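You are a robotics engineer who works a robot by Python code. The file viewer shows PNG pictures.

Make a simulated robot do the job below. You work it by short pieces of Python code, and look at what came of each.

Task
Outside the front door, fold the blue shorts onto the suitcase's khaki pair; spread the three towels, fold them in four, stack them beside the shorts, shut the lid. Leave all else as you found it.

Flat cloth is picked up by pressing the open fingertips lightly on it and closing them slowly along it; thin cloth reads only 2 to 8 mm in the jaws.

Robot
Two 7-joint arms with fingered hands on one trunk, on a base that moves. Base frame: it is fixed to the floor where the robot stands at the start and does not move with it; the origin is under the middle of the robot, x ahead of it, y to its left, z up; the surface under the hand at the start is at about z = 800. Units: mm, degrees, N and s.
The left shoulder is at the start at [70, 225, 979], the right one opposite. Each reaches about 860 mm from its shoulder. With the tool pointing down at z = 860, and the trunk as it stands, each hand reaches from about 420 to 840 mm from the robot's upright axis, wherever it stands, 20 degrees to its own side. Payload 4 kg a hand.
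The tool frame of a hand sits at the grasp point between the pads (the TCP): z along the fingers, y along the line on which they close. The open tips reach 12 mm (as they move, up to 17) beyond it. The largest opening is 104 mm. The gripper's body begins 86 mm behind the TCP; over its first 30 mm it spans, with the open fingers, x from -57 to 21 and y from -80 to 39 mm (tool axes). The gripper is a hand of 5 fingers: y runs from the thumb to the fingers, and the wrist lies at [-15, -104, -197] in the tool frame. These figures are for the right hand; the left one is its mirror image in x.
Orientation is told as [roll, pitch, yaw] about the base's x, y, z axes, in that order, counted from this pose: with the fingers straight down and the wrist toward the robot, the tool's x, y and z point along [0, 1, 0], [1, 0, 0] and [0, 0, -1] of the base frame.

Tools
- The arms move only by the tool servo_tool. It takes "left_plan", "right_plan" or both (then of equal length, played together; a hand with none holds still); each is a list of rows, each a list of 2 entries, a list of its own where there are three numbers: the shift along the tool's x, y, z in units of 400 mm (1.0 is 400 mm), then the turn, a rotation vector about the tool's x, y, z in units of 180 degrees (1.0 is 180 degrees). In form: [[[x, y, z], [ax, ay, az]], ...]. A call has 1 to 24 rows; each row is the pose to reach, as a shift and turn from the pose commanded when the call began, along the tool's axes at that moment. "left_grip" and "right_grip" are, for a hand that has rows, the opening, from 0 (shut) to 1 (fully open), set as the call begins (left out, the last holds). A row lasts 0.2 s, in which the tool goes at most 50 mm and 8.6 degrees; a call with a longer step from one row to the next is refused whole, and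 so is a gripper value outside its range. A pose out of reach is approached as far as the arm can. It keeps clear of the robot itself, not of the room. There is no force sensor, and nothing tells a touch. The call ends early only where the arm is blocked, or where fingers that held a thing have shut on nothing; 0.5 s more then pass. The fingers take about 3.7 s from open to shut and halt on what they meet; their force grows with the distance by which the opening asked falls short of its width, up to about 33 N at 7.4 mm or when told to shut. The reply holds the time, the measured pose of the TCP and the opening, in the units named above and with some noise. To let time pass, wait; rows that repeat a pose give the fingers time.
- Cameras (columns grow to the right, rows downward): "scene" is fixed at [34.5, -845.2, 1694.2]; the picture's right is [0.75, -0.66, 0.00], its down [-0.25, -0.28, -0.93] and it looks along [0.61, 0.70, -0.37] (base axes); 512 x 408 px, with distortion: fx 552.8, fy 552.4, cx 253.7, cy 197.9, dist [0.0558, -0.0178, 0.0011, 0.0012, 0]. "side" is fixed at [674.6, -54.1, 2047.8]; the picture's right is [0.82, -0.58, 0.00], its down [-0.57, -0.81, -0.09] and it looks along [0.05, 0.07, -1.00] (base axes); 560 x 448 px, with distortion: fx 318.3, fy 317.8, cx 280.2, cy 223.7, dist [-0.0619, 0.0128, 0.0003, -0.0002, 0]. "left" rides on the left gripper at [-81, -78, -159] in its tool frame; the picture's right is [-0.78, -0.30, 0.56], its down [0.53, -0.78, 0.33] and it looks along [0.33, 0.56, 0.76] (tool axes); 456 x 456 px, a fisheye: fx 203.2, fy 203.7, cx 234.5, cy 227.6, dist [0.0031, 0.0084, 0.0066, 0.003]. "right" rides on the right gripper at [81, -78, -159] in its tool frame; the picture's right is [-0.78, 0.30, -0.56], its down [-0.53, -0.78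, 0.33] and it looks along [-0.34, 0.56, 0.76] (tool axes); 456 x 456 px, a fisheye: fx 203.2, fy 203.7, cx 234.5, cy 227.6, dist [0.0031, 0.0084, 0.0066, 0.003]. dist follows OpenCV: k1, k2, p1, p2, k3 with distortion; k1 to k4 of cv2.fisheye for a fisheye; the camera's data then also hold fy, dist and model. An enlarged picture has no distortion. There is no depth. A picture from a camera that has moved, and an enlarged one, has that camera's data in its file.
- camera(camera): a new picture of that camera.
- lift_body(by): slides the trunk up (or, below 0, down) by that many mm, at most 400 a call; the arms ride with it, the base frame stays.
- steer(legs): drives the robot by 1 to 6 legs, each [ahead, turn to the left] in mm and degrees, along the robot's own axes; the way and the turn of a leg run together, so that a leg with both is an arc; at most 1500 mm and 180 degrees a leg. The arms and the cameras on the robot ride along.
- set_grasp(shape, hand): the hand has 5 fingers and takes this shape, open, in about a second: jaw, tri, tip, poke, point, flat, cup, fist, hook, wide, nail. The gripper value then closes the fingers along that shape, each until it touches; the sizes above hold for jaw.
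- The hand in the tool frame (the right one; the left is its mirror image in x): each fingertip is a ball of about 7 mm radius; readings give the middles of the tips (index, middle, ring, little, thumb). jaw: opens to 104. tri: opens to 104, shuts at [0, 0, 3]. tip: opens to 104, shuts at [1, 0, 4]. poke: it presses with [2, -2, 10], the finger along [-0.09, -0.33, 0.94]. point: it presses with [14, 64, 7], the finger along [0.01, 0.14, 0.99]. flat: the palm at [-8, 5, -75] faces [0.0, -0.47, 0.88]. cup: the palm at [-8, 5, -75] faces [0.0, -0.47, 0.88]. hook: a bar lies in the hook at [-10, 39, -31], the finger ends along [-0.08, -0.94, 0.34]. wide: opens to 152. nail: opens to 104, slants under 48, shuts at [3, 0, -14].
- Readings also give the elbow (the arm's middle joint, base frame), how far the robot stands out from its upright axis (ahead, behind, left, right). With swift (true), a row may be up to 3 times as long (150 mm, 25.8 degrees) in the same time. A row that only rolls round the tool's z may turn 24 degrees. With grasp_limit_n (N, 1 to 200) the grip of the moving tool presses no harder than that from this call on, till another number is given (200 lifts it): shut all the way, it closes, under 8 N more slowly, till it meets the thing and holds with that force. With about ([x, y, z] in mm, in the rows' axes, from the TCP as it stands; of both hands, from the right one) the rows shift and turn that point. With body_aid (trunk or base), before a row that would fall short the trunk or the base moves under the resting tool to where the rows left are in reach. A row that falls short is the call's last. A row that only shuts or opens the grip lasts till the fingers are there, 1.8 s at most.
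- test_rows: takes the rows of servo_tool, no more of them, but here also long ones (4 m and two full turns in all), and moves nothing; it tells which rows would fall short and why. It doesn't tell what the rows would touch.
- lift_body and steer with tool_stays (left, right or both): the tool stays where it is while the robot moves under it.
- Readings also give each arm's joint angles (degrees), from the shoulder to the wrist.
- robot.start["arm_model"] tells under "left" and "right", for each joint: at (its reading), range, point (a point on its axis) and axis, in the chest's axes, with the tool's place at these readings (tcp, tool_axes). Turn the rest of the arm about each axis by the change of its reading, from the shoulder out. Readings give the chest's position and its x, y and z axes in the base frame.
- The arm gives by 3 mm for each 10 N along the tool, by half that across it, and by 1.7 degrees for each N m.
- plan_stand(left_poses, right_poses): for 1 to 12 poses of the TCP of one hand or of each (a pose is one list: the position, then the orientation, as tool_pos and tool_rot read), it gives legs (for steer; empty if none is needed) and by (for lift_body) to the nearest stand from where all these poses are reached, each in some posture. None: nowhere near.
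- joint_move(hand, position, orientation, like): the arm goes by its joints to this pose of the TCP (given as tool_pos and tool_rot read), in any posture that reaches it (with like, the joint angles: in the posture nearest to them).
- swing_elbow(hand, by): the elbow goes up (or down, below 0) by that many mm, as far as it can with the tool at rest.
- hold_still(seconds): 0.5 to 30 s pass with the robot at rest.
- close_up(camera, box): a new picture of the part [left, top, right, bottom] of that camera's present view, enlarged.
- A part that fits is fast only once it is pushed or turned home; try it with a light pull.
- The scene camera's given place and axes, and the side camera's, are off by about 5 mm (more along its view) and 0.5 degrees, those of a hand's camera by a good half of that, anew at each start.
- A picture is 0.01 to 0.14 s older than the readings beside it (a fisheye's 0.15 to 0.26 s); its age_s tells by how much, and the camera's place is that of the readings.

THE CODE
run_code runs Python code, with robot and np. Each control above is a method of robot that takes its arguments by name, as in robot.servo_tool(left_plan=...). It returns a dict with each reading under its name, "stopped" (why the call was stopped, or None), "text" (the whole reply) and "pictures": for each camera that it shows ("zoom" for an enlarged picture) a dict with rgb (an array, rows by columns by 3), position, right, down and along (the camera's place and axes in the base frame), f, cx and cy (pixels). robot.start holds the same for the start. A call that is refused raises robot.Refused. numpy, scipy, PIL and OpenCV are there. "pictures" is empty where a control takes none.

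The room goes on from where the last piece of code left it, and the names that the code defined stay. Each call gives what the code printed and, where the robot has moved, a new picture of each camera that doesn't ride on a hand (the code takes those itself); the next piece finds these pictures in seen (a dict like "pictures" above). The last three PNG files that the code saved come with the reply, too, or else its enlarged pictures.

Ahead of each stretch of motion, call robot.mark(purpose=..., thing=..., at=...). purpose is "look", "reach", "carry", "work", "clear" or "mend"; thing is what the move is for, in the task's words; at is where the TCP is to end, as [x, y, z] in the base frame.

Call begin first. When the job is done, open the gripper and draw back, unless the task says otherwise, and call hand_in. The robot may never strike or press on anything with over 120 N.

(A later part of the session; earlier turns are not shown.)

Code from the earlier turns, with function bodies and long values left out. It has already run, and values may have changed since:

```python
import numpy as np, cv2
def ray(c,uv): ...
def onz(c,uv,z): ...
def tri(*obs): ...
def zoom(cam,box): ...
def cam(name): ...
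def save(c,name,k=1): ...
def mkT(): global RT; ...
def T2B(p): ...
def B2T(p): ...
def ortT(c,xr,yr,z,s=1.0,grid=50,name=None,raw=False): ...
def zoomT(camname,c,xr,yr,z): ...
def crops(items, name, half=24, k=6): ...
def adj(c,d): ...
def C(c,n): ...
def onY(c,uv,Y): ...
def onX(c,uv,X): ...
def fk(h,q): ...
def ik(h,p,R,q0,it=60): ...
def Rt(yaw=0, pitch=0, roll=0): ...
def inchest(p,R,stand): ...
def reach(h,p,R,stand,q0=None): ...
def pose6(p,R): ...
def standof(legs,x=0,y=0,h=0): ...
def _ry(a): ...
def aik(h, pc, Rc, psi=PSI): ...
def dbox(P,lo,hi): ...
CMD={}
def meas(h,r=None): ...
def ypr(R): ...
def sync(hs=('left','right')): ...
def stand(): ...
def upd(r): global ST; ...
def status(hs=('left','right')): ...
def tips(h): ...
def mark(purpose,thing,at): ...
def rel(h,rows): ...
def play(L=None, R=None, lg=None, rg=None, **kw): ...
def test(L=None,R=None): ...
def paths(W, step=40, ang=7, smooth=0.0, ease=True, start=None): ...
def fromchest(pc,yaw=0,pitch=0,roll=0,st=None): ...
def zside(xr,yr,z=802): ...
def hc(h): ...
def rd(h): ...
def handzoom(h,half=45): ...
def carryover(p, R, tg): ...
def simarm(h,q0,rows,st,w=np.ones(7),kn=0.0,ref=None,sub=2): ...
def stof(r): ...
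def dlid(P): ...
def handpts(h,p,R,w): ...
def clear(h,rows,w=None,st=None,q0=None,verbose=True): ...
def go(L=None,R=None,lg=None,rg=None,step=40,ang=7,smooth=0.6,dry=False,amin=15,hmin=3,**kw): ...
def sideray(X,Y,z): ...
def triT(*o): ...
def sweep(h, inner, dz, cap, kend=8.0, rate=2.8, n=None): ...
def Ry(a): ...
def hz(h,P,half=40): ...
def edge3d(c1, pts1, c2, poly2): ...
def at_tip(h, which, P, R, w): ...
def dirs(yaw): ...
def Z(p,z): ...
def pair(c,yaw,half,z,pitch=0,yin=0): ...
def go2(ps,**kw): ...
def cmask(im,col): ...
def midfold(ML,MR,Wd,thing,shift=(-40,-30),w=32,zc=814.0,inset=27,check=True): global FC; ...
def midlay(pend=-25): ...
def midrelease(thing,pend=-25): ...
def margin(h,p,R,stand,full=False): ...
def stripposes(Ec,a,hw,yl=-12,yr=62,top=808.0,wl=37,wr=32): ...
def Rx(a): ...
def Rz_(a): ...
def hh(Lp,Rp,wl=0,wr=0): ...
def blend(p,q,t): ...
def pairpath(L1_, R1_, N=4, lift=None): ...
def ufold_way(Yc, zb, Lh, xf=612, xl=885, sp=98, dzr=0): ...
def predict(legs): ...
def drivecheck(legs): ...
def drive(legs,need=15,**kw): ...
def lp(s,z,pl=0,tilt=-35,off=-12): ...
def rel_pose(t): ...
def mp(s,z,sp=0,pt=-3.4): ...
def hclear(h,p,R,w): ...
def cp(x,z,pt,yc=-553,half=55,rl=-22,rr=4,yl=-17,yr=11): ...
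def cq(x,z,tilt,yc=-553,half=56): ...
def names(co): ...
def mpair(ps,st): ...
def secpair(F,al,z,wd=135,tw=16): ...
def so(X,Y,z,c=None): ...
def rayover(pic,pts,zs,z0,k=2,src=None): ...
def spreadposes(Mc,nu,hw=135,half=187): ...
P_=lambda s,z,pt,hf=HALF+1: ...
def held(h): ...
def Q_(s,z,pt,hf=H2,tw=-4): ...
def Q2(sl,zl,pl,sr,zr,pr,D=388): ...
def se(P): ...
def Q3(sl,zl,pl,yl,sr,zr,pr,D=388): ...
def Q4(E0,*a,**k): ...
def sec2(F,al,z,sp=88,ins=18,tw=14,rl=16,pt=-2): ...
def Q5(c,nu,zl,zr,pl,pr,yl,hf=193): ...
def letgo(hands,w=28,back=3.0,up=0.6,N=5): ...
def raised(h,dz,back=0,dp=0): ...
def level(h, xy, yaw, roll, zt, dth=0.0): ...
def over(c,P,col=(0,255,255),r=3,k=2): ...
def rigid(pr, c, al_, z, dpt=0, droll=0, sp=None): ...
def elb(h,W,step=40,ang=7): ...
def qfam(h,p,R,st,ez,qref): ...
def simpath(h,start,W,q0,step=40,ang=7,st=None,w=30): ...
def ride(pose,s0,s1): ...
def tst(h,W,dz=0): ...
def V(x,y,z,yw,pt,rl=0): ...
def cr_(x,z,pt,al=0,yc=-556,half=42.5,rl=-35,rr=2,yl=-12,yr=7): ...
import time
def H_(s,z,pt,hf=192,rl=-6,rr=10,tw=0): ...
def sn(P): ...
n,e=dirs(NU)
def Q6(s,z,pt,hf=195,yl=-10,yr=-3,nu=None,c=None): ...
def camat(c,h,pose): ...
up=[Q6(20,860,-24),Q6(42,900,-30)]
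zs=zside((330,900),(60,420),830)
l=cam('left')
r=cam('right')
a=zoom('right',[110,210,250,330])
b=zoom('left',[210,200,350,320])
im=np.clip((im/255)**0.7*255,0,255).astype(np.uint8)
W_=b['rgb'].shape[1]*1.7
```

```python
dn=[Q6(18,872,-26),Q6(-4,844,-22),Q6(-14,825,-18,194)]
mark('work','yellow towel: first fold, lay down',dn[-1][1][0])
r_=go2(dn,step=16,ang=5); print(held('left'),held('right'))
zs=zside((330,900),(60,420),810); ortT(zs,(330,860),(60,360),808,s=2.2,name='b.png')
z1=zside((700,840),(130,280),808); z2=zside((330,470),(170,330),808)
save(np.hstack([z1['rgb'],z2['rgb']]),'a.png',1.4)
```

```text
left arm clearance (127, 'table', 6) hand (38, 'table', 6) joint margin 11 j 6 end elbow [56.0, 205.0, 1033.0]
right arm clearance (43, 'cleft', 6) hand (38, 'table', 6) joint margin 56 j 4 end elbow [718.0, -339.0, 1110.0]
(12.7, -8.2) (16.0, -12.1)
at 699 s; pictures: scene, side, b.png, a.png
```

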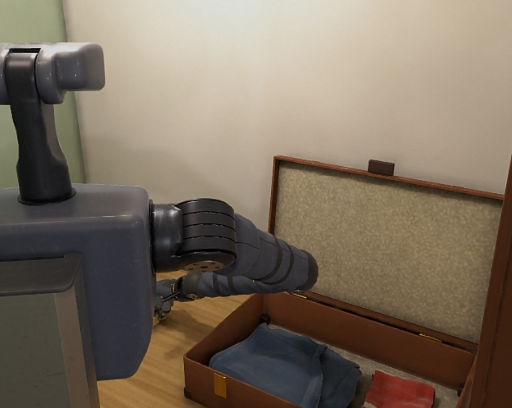

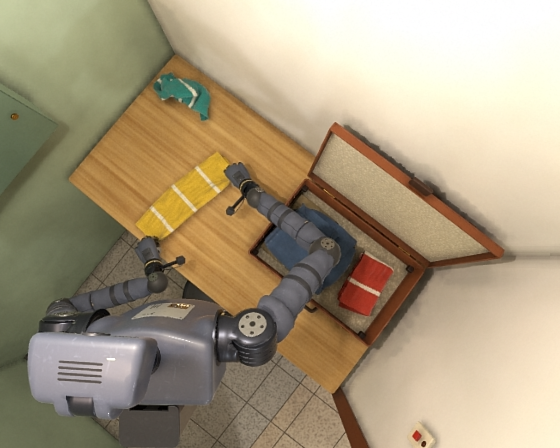

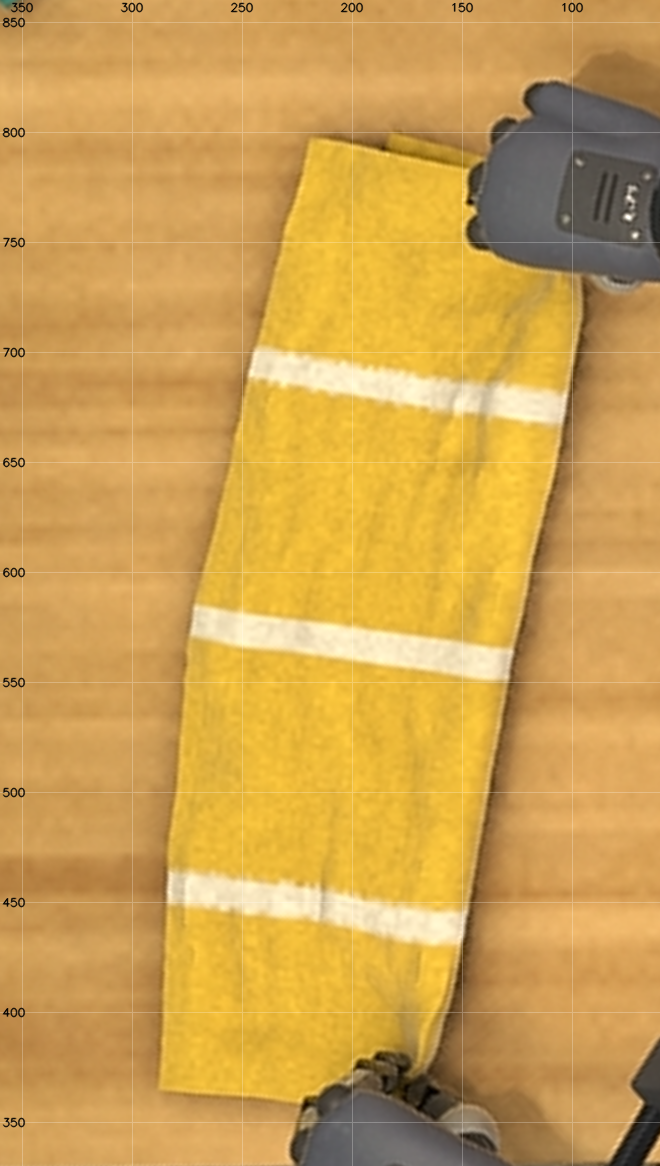

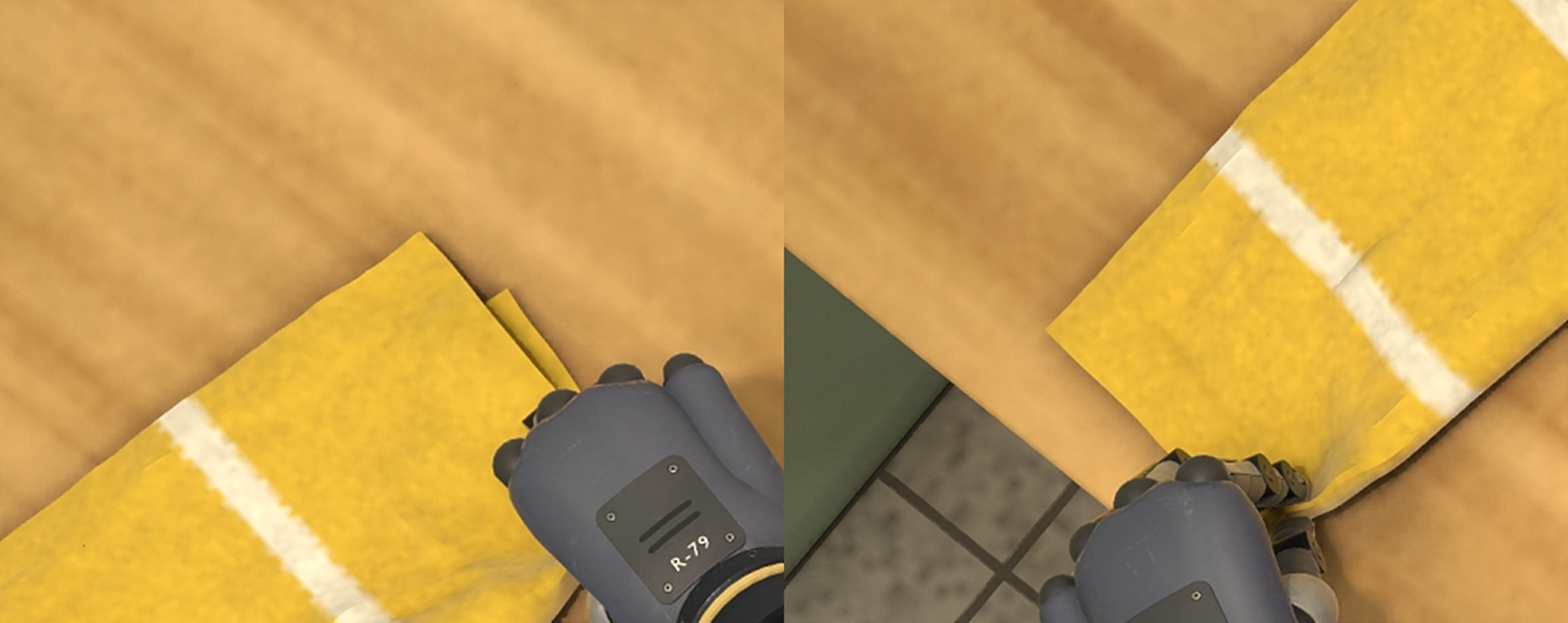

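```python
for pt in (10,20,28):
    print('pitch',pt)
    rv=[Q6(-18,880,-14),Q6(-50,968,pt*0.6),Q6(-30,940,pt),Q6(25,908,pt),Q6(80,868,pt),Q6(120,832,pt*0.8),Q6(132,824,pt*0.7,194)]
    go2(rv,step=22,ang=6,dry=True)
```

```text
pitch 10
left arm clearance (139, 'table', 0) hand (44, 'table', 18) joint margin 0 j 4 end elbow [47.0, 235.0, 1058.0]
right arm clearance (55, 'cleft', 0) hand (44, 'table', 18) joint margin 19 j 2 end elbow [648.0, -89.0, 1157.0]
left hand would fall short: row 6, 7, 8, 9 (row 6: joint 4, 6 at its end (1 is at the shoulder); short by 14.0 mm and 3.0 degrees; another posture of the arm reaches the last pose; with body_aid the robot looks for a place from which the rows are in reach)
left fingertips at the last pose, as now bent (base frame): [[303.0, 415.0, 819.0], [284.0, 414.0, 819.0], [269.0, 412.0, 825.0], [253.0, 418.0, 836.0], [295.0, 403.0, 823.0]]
right fingertips at the last pose, as now bent (base frame): [[675.0, 455.0, 819.0], [691.0, 454.0, 820.0], [710.0, 453.0, 824.0], [724.0, 458.0, 836.0], [681.0, 440.0, 822.0]]
NOT OK 19 rows
pitch 20
left arm clearance (140, 'table', 0) hand (39, 'table', 18) joint margin 0 j 4 end elbow [57.0, 236.0, 1055.0]
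right arm clearance (55, 'cleft', 0) hand (39, 'table', 18) joint margin 0 j 4 end elbow [668.0, -109.0, 1157.0]
left hand would fall short: row 6, 7, 8, 9 (row 6: joint 4, 6 at its end (1 is at the shoulder); short by 15.0 mm and 4.0 degrees; another posture of the arm reaches the last pose; with body_aid the robot looks for a place from which the rows are in reach)
right hand would fall short: row 18, 19 (row 18: the arm is stretched; short by 14.0 mm and 1.0 degrees; the last pose is in reach with the trunk moved by -50.0 mm; with body_aid the robot looks for a place from which the rows are in reach)
left fingertips at the last pose, as now bent (base frame): [[303.0, 414.0, 818.0], [284.0, 414.0, 819.0], [269.0, 412.0, 825.0], [253.0, 419.0, 836.0], [295.0, 403.0, 824.0]]
right fingertips at the last pose, as now bent (base frame): [[675.0, 454.0, 818.0], [691.0, 453.0, 820.0], [710.0, 453.0, 824.0], [724.0, 459.0, 835.0], [681.0, 440.0, 824.0]]
NOT OK 19 rows
pitch 28
left arm clearance (140, 'table', 0) hand (35, 'table', 19) joint margin 0 j 4 end elbow [66.0, 241.0, 1056.0]
right arm clearance (55, 'cleft', 0) hand (35, 'table', 19) joint margin 15 j 4 end elbow [639.0, -74.0, 1170.0]
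left hand would fall short: row 6, 7, 8, 9 (row 6: joint 4, 6 at its end (1 is at the shoulder); short by 8.0 mm and 2.0 degrees; another posture of the arm reaches the last pose; with body_aid the robot looks for a place from which the rows are in reach)
right hand would fall short: row 17, 18, 19, 20 (row 17: the arm is stretched; short by 9.0 mm and 1.0 degrees; the last pose is in reach with the trunk moved by -100.0 mm; with body_aid the robot looks for a place from which the rows are in reach)
left fingertips at the last pose, as now bent (base frame): [[303.0, 414.0, 818.0], [284.0, 413.0, 819.0], [269.0, 412.0, 825.0], [253.0, 420.0, 835.0], [295.0, 403.0, 824.0]]
right fingertips at the last pose, as now bent (base frame): [[675.0, 454.0, 818.0], [691.0, 453.0, 820.0], [710.0, 453.0, 824.0], [724.0, 460.0, 835.0], [681.0, 440.0, 825.0]]
NOT OK 20 rows
at 699 s; pictures: scene, side
```

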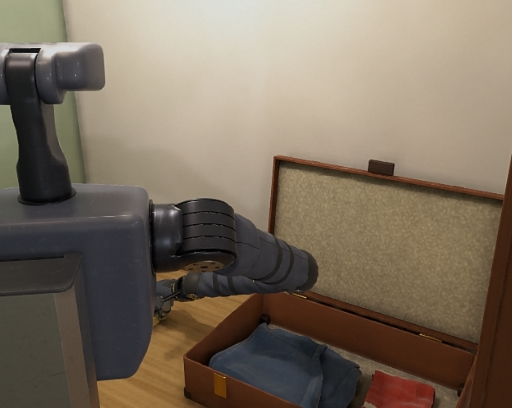

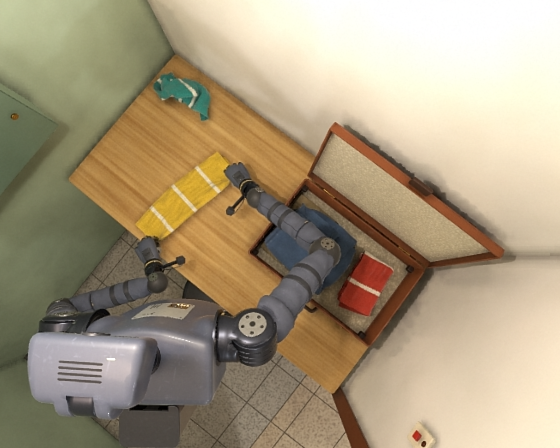

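```python
def Q7(x,y,z,pt,nu,hf=195): return Q6(0,z,pt,hf,nu=nu,c=np.array([x,y,0.]))
for pt,nu0,x0,y0 in ((20,70,585,115),(24,66,585,105),(24,70,590,120)):
    print('pitch',pt,nu0)
    rv=[Q7(570,130,880,-10,77),Q7(x0,y0,966,pt*0.7,nu0),Q7(x0+3,y0+18,940,pt,nu0),Q7(x0+5,y0+70,908,pt,nu0+2),Q7(x0+5,y0+122,868,pt*0.8,nu0+4),Q7(x0,y0+160,832,12,nu0+6),Q7(x0-3,y0+172,824,10,nu0+7,194)]
    go2(rv,step=22,ang=6,dry=True)
```

```text
pitch 20 70
left arm clearance (141, 'table', 0) hand (42, 'table', 19) joint margin 2 j 4 end elbow [45.0, 253.0, 1076.0]
right arm clearance (56, 'cleft', 0) hand (42, 'table', 19) joint margin 18 j 2 end elbow [645.0, -86.0, 1157.0]
ok 20 rows
pitch 24 66
left arm clearance (141, 'table', 0) hand (42, 'table', 19) joint margin 3 j 4 end elbow [45.0, 256.0, 1079.0]
right arm clearance (56, 'cleft', 0) hand (42, 'table', 19) joint margin 28 j 2 end elbow [682.0, -126.0, 1155.0]
ok 20 rows
pitch 24 70
left arm clearance (141, 'table', 0) hand (42, 'table', 19) joint margin 3 j 4 end elbow [50.0, 252.0, 1072.0]
right arm clearance (56, 'cleft', 0) hand (42, 'table', 19) joint margin 7 j 4 end elbow [617.0, -61.0, 1162.0]
ok 20 rows
at 699 s; pictures: scene, side
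```

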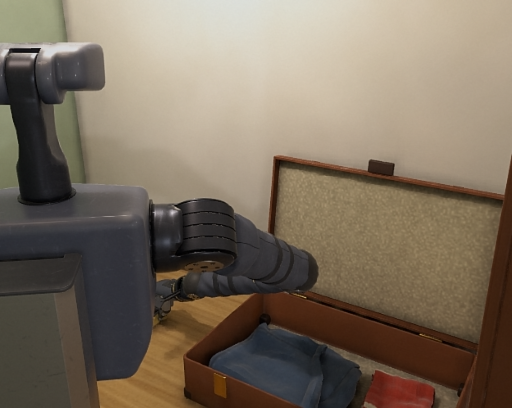

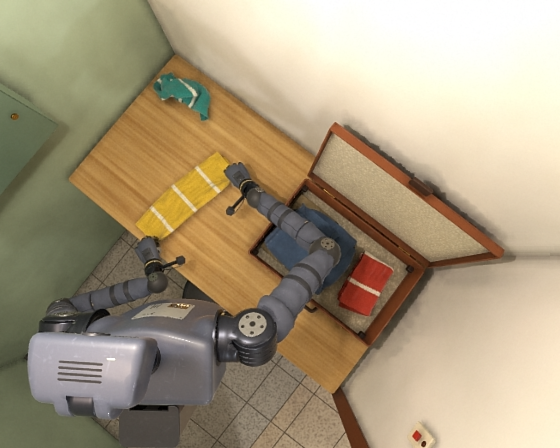

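```python
pt,nu0,x0,y0=20,70,587,118
upv=[Q7(570,130,880,-10,77),Q7(x0,y0,972,16,nu0)]
mark('mend','yellow towel: re-lay the first fold so that the edges meet',upv[-1][1][0])
r_=go2(upv,step=22,ang=6); time.sleep(1.0); print(held('left'),held('right'))
zs=zside((330,900),(0,360),850); save(zs,'b.png',2)
l=cam('left'); r=cam('right'); save(np.hstack([l['rgb'],r['rgb']]),'c.png',1.6)
```

```text
left arm clearance (140, 'table', 0) hand (49, 'table', 0) joint margin 1 j 6 end elbow [108.0, 261.0, 1060.0]
right arm clearance (55, 'cleft', 0) hand (49, 'table', 0) joint margin 45 j 4 end elbow [773.0, -303.0, 1245.0]
(12.7, -8.2) (16.0, -12.1)
at 703 s; pictures: scene, side, b.png, c.png
```

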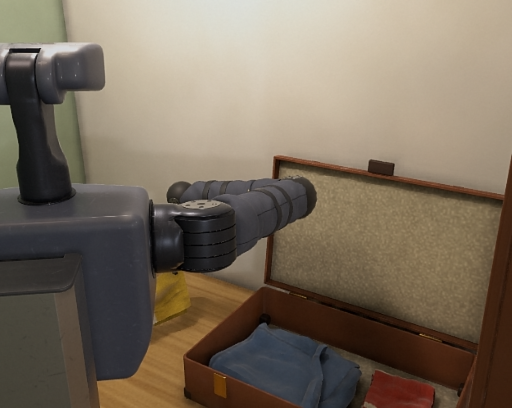

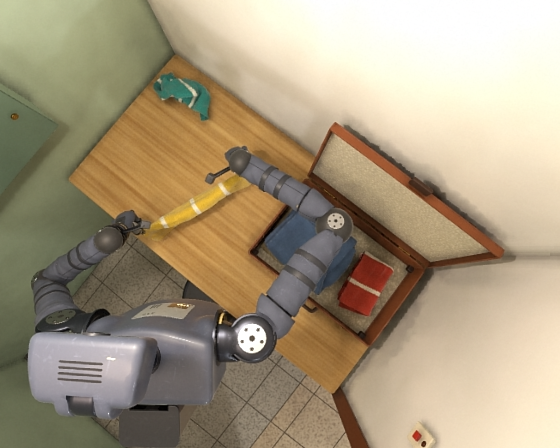

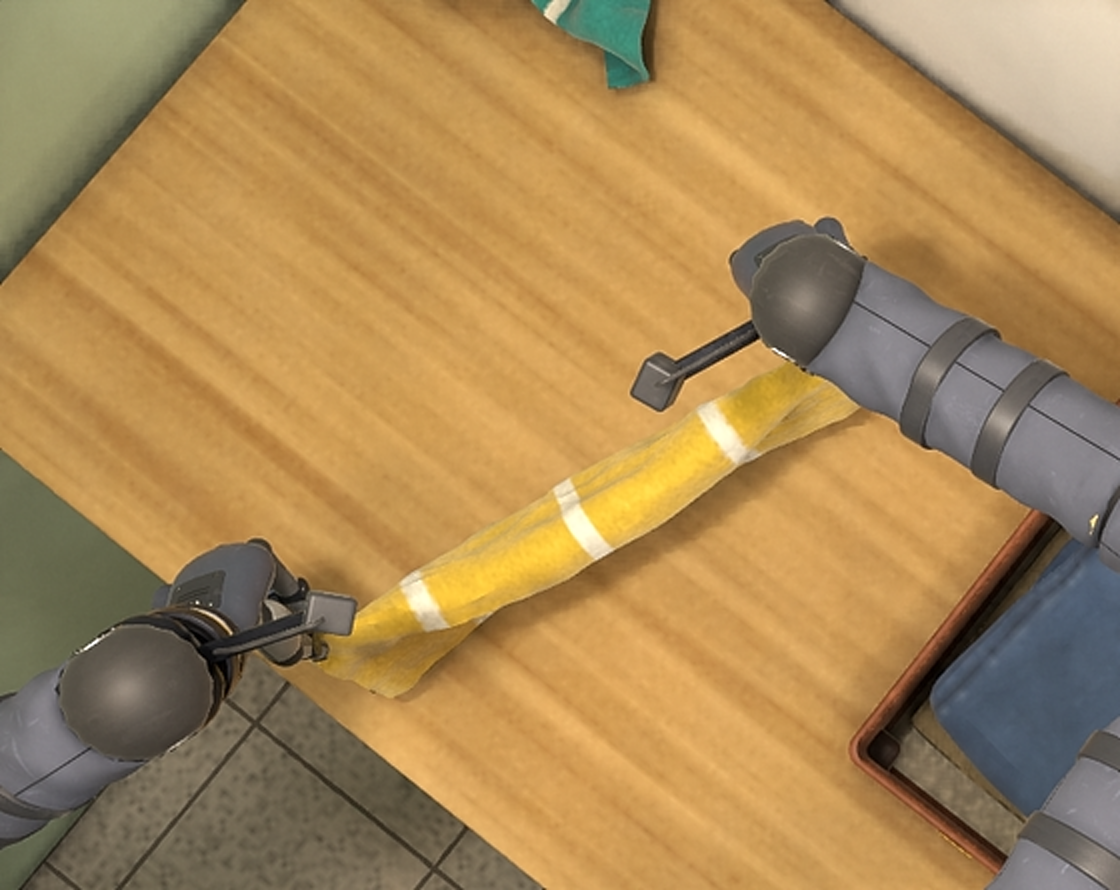

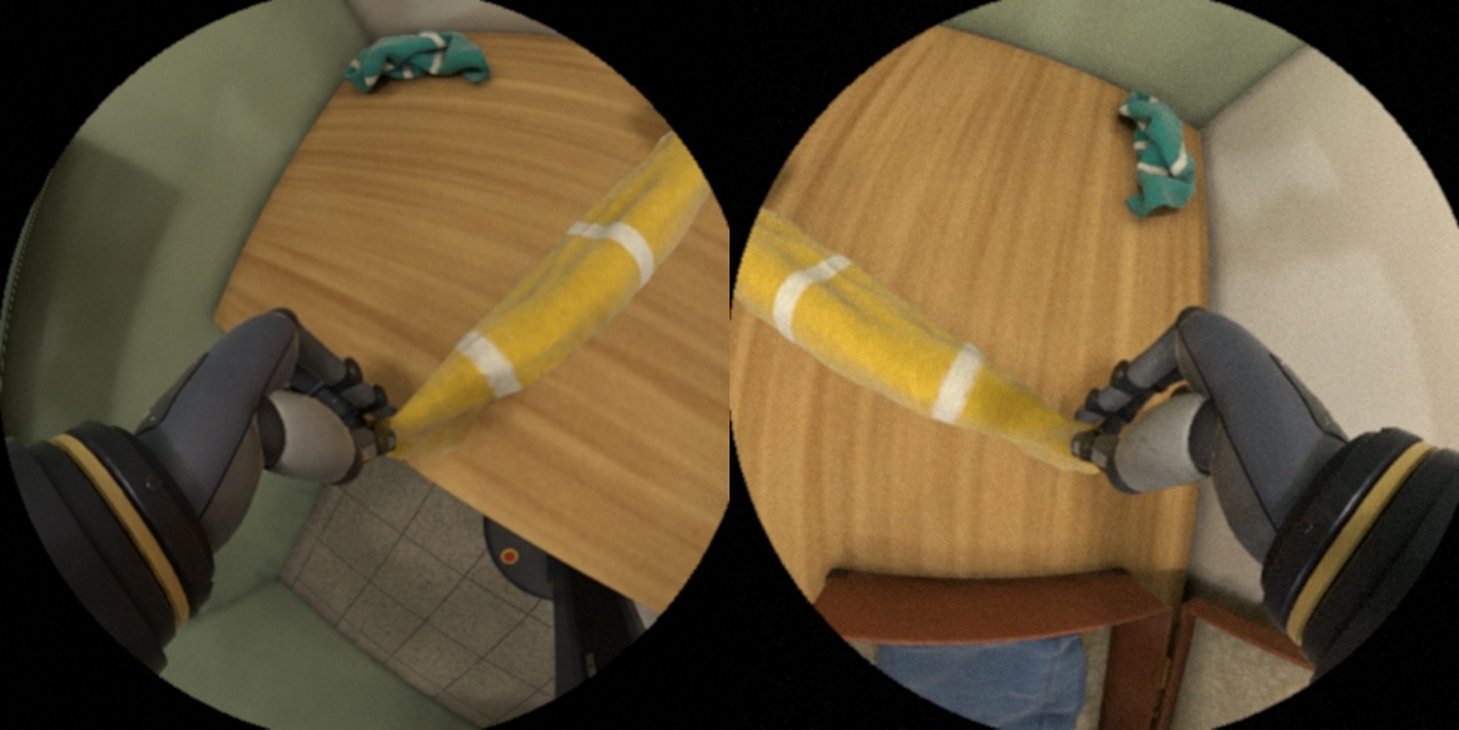

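```python
k=1.6; n7,e7=dirs(nu0); c7=np.array([x0,y0,0])
p,er=triT((l,(570/k,229/k)),(r,((848-729.6)/k,259/k)),(zs,(562/2,482/2))); print('far edge mid',p,er,round((p-c7)@n7))
zz=C(zoom('scene',[140,255,220,335]),'scene'); save(zz,'a.png',1.8)
```

```text
far edge mid [586.8 138.9 918.6] [0.8 1.2 1.7] 20
at 704 s; pictures: a.png
```

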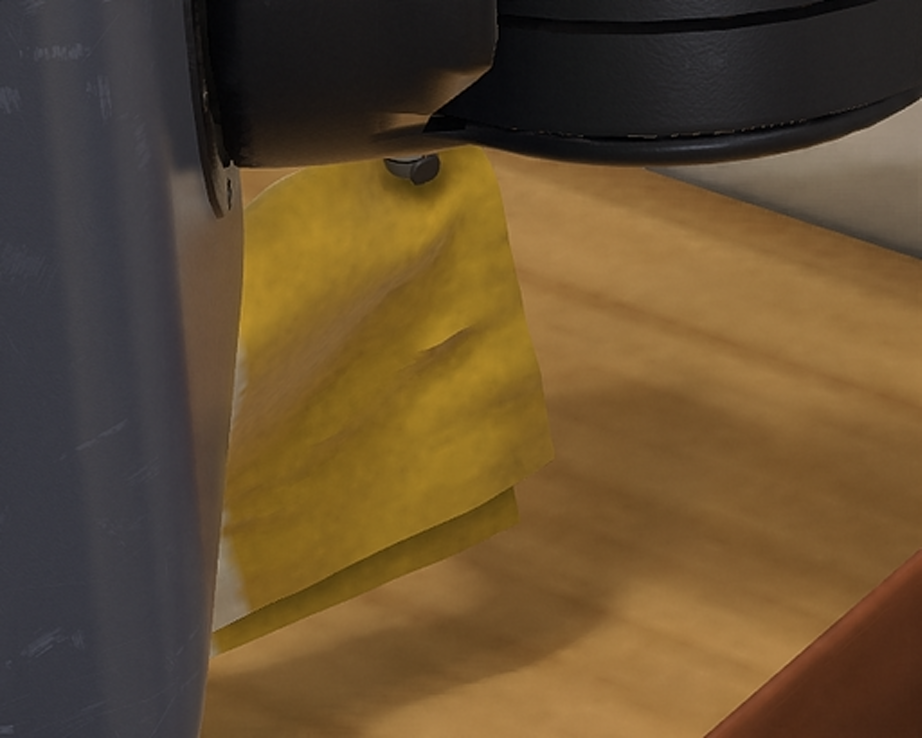

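```python
rv=[Q7(x0+3,y0+18,945,pt,nu0),Q7(x0+5,y0+70,910,pt,nu0+2),Q7(x0+3,y0+122,868,pt*0.8,nu0+4),Q7(x0-4,y0+160,833,12,nu0+7),Q7(x0-8,y0+172,825,10,nu0+8,194)]
mark('work','yellow towel: first fold, lay down',rv[-1][1][0])
r_=go2(rv,step=20,ang=6); print(held('left'),held('right'))
zs=zside((330,900),(60,420),810); ortT(zs,(330,860),(60,380),808,s=2.2,name='b.png')
l=cam('left'); r=cam('right'); save(np.hstack([l['rgb'],r['rgb']]),'c.png',1.6)
```

```text
left arm clearance (182, 'table', 13) hand (43, 'table', 13) joint margin 4 j 6 end elbow [43.0, 260.0, 1084.0]
right arm clearance (146, 'lid', 1) hand (43, 'table', 13) joint margin 14 j 4 end elbow [632.0, -73.0, 1160.0]
(12.7, -8.2) (16.0, -12.1)
at 707 s; pictures: scene, side, b.png, c.png
```

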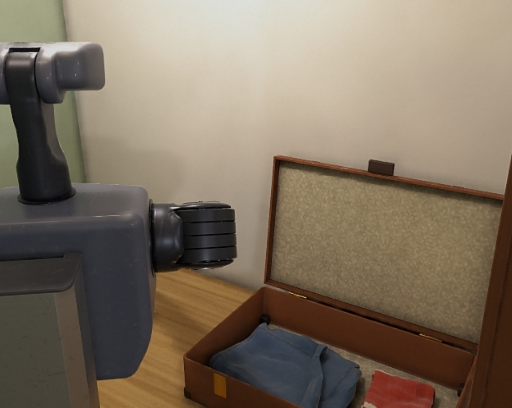

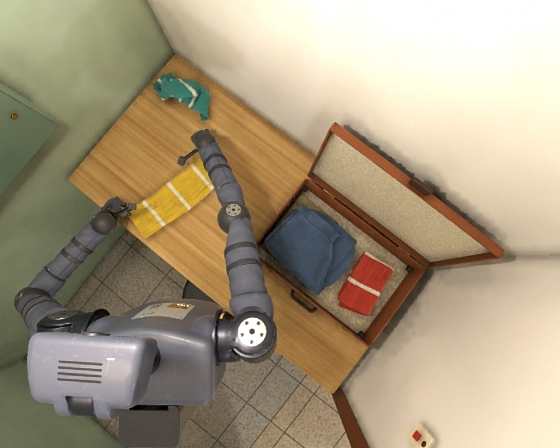

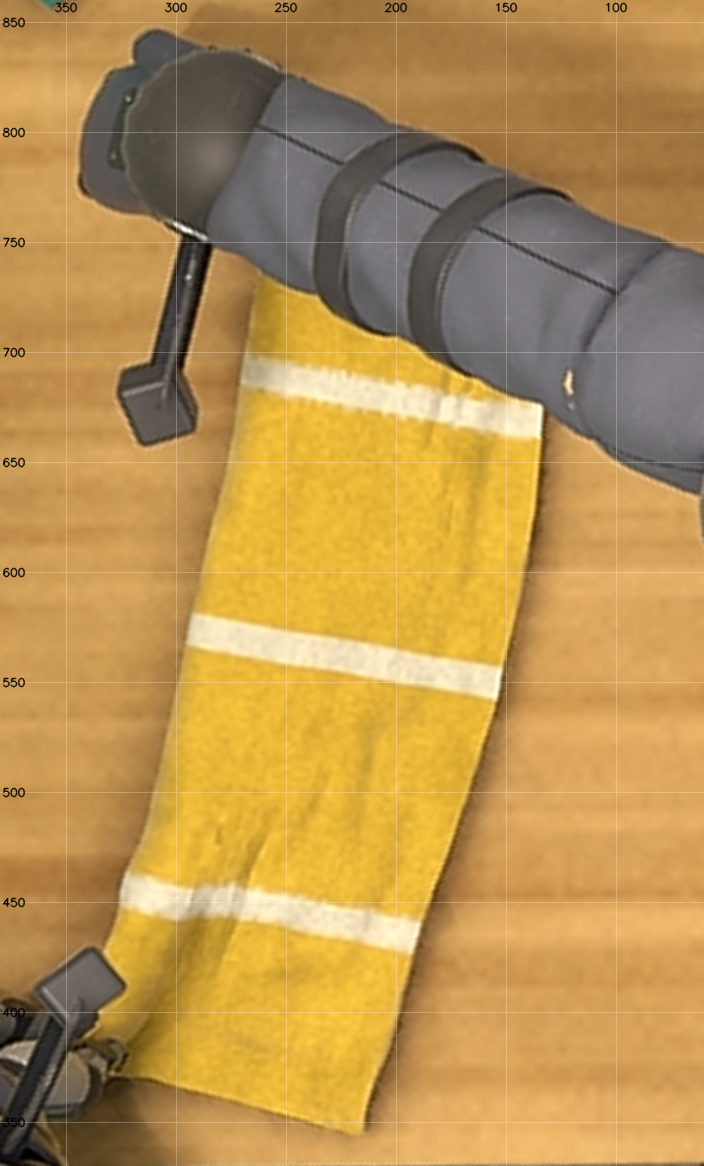

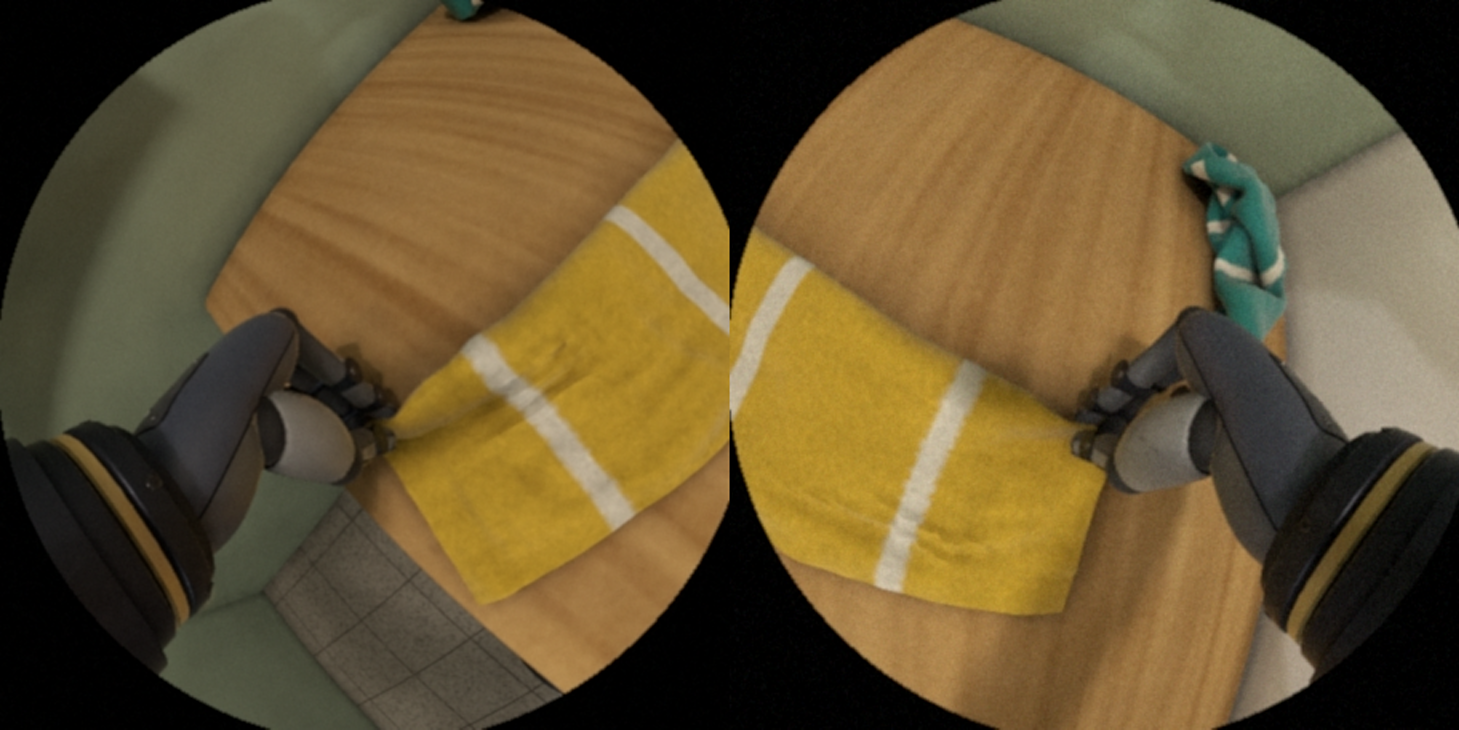

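```python
def gam(im,g=0.7): return np.clip((im.astype(float)/255)**g*255,0,255).astype(np.uint8)
a=zoom('right',[60,270,250,420]); b=zoom('left',[230,260,420,410])
save(gam(np.hstack([b['rgb'],a['rgb']])),'a.png',1.7)
z3=zside((330,520),(150,340),808); z4=zside((500,700),(100,300),808); save(np.hstack([z3['rgb'],z4['rgb']]),'b.png',1.4)
ortT(r,(600,830),(60,300),808,s=3,name='c.png')
```

```text
at 707 s; pictures: a.png, b.png, c.png
```

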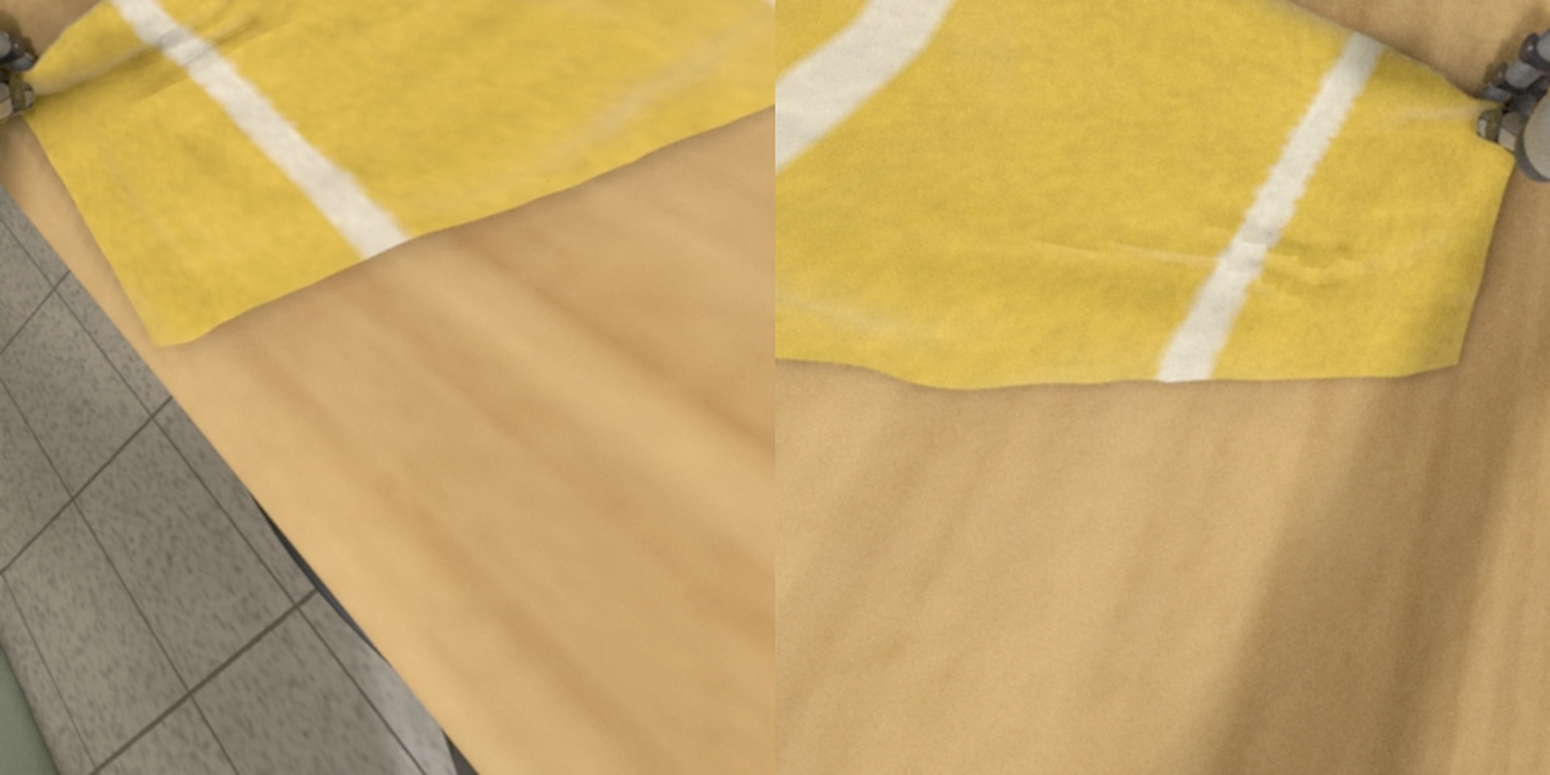

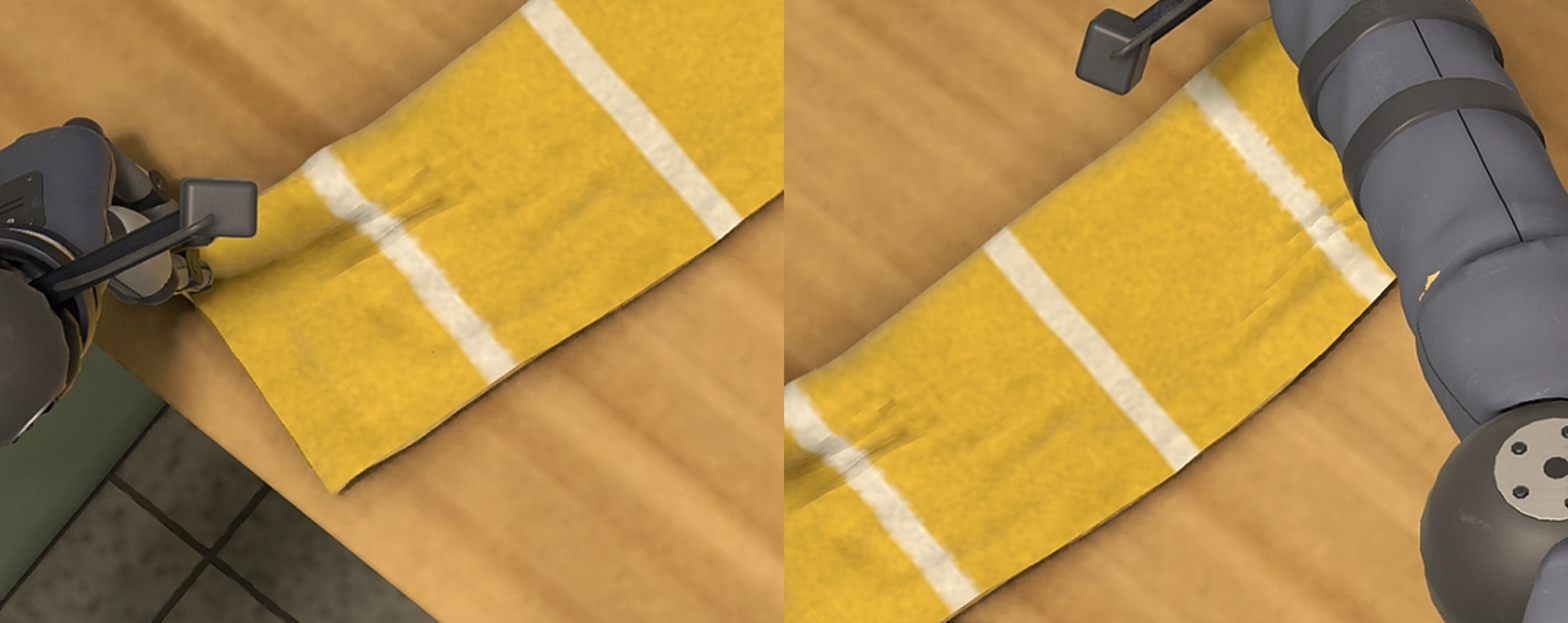

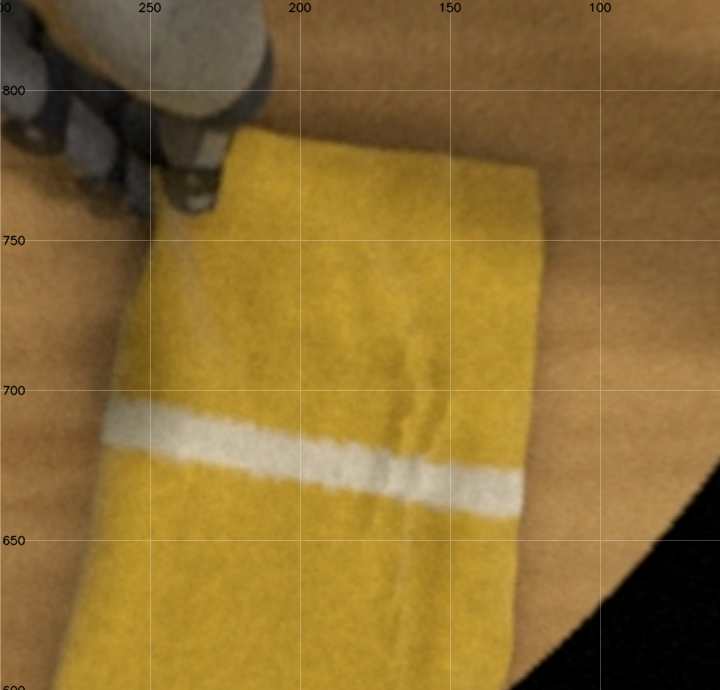

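```python
W_=b['rgb'].shape[1]*1.7; W4=z3['rgb'].shape[1]*1.4
def A_(x,y): return (a,((x-W_)/1.7,y/1.7))
def B_(x,y): return (b,(x/1.7,y/1.7))
def S4(x,y): return (z4,((x-W4)/1.4,y/1.4))
def S3(x,y): return (z3,(x/1.4,y/1.4))
print('Rstripe edge in',triT(A_(1158,380),S4(1372,299)),'out',triT(A_(1210,380),S4(1394,275)))
print('Lstripe edge',triT(B_(365,258),S3(491,384)),triT(B_(408,241),S3(516,365)))
print('L corner',triT(B_(160,346),S3(334,492)))
print('Rstripe fold',triT(A_(1348,35),S4(1183,86)))
```

```text
Rstripe edge in (array([661.3, 131.6, 818.6]), array([1.1, 1. ])) out (array([676.1, 130.6, 819.4]), array([1.3, 1.3]))
Lstripe edge (array([427.9, 189. , 815.8]), array([0.5, 0.5])) (array([441.3, 185.4, 816.7]), array([0.7, 0.7]))
L corner (array([347.7, 211.7, 817.8]), array([0.3, 0.3]))
Rstripe fold (array([681.6, 252.5, 854.3]), array([2.1, 2.1]))
at 707 s; pictures: none, as the robot has not moved
```

```python
mark('clear','yellow towel: let go after the first fold',CMD['right'][0]+[0,10,5])
r_=letgo(['left','right'],w=28,back=-2.2,up=0.8); print(r_.get('stopped')); status()
l=cam('left'); r=cam('right'); save(np.hstack([l['rgb'],r['rgb']]),'c.png',1.6)
```

```text
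None
t 708.0 stand [250.6, -179.6, 39.2, 1298.5]
  left [391.7, 336.8, 827.8] [67.8, 10.3, 0.3] err [-1.7, -3.8, -1.2] w 31.0 elbow [46.0, 267.0, 1089.0] q [10, 51, -39, 110, 20, -75, 73]
  right [769.4, 252.4, 826.2] [74.8, 10.1, -0.3] err [-2.2, -7.9, -2.8] w 31.0 elbow [616.0, -60.0, 1163.0] q [64, -12, -84, 10, 82, -41, -17]
at 708 s; pictures: scene, side, c.png
```

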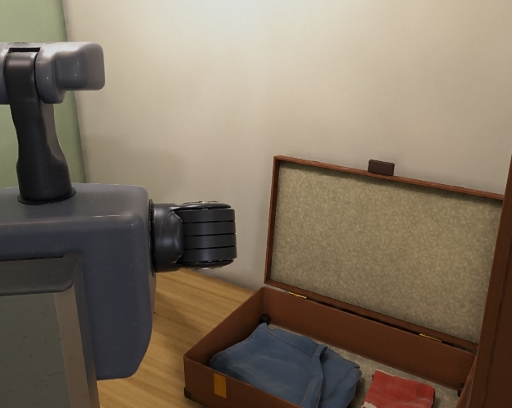

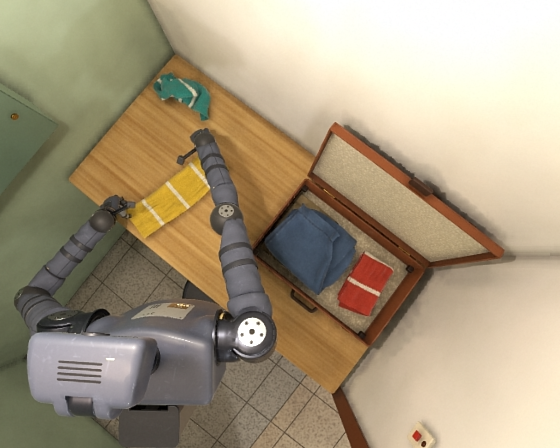

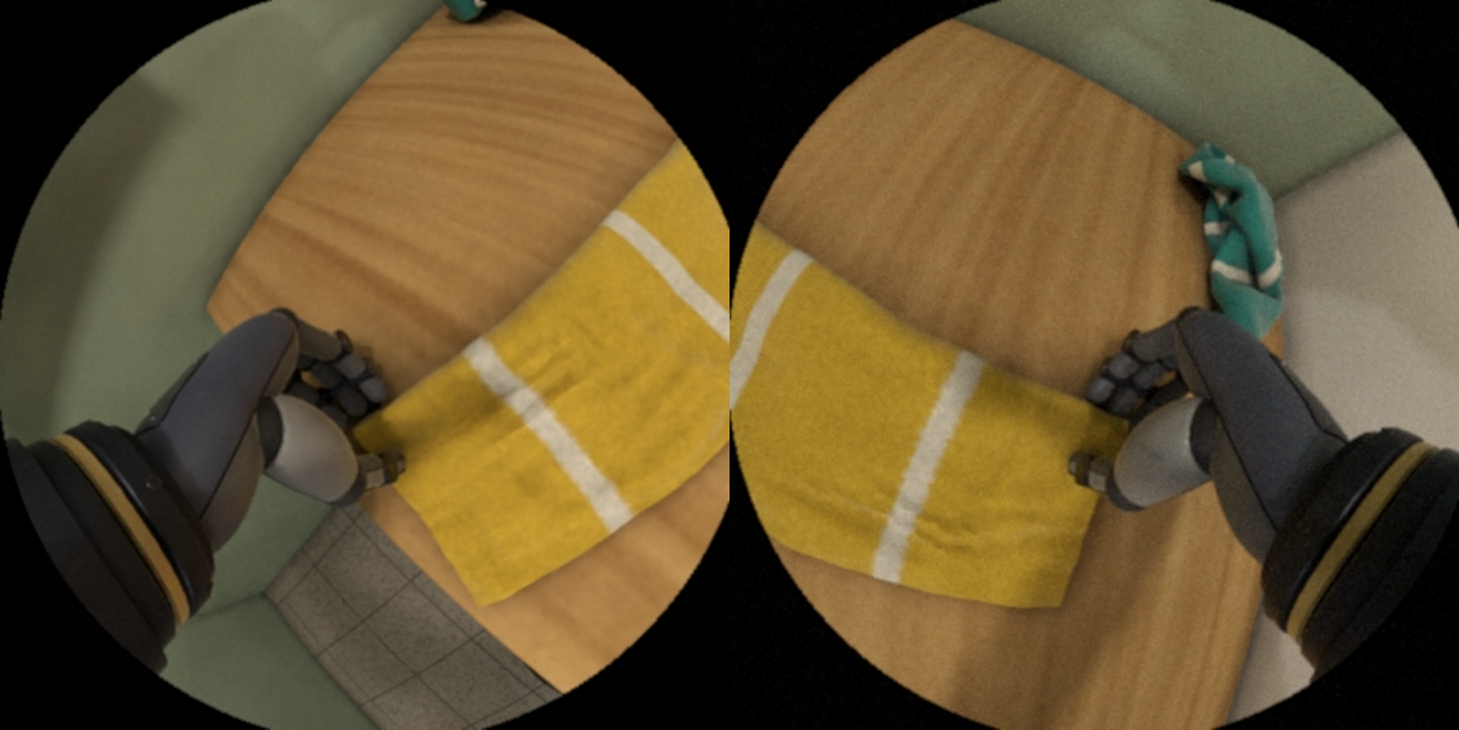

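```python
sync()
al=-10.0; n2,e2=dirs(al)
xyL=np.array([569.,264.]); xyR=np.array([553.,174.])
hov=((Z(xyL,885),Rt(al-11,-2,-17)),(Z(xyR,885),Rt(al+10,-2,18)))
L_=[(CMD['left'][0]+[0,0,45],CMD['left'][1]),V(460,310,915,30,0,-8),hov[0]]
R_=[(CMD['right'][0]+[-4,-6,45],Rt(75,4,0)),V(670,205,915,40,0,8),hov[1]]
go(L=L_,R=R_,lg=65,rg=65,dry=True); print(hh(*hov) if True else '')
```

```text
left arm clearance (129, 'box', 15) hand (59, 'table', 0) joint margin 26 j 4 end elbow [190.0, 302.0, 1101.0]
right arm clearance (113, 'cleft', 15) hand (60, 'table', 0) joint margin 12 j 6 end elbow [632.0, -147.0, 1078.0]
ok 16 rows
16
at 708 s; pictures: scene, side
```

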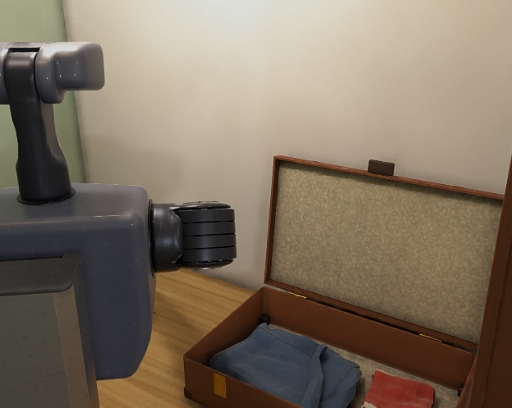

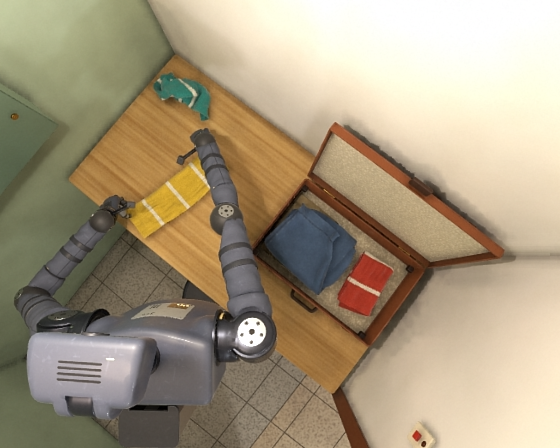

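```python
o=paths({'left':L_,'right':R_},40,7,0.6); print([hh(a_,b_,65,65) for a_,b_ in zip(o['left'],o['right'])])
mark('reach','yellow towel: middle of the strip for the second fold',Z(xyR,820))
r_=go(L=L_,R=R_,lg=65,rg=65); status()
zs=zside((330,900),(60,420),810); ortT(zs,(330,860),(60,380),808,s=2.2,name='b.png')
l=cam('left'); r=cam('right'); save(np.hstack([l['rgb'],r['rgb']]),'c.png',1.6)
z1=zside((680,840),(90,280),808); z2=zside((330,470),(170,360),808)
save(np.hstack([z1['rgb'],z2['rgb']]),'a.png',1.4)
```

```text
[181, 172, 159, 146, 133, 122, 111, 99, 81, 64, 47, 31, 17, 9, 11, 16]
left arm clearance (129, 'box', 15) hand (59, 'table', 0) joint margin 26 j 4 end elbow [190.0, 302.0, 1101.0]
right arm clearance (113, 'cleft', 15) hand (60, 'table', 0) joint margin 12 j 6 end elbow [632.0, -147.0, 1078.0]
t 711.9 stand [250.5, -179.8, 39.2, 1297.7]
  left [568.8, 263.7, 885.5] [-21.1, -2.2, -17.0] err [-0.2, -0.3, 0.5] w 63.9 elbow [189.0, 301.0, 1099.0] q [41, 37, -51, 78, 89, -62, -36]
  right [553.2, 173.0, 885.9] [0.0, -2.0, 18.3] err [0.2, -1.0, 0.9] w 66.3 elbow [639.0, -143.0, 1086.0] q [50, 2, -93, 93, 10, -102, 134]
at 712 s; pictures: scene, side, b.png, c.png, a.png
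```

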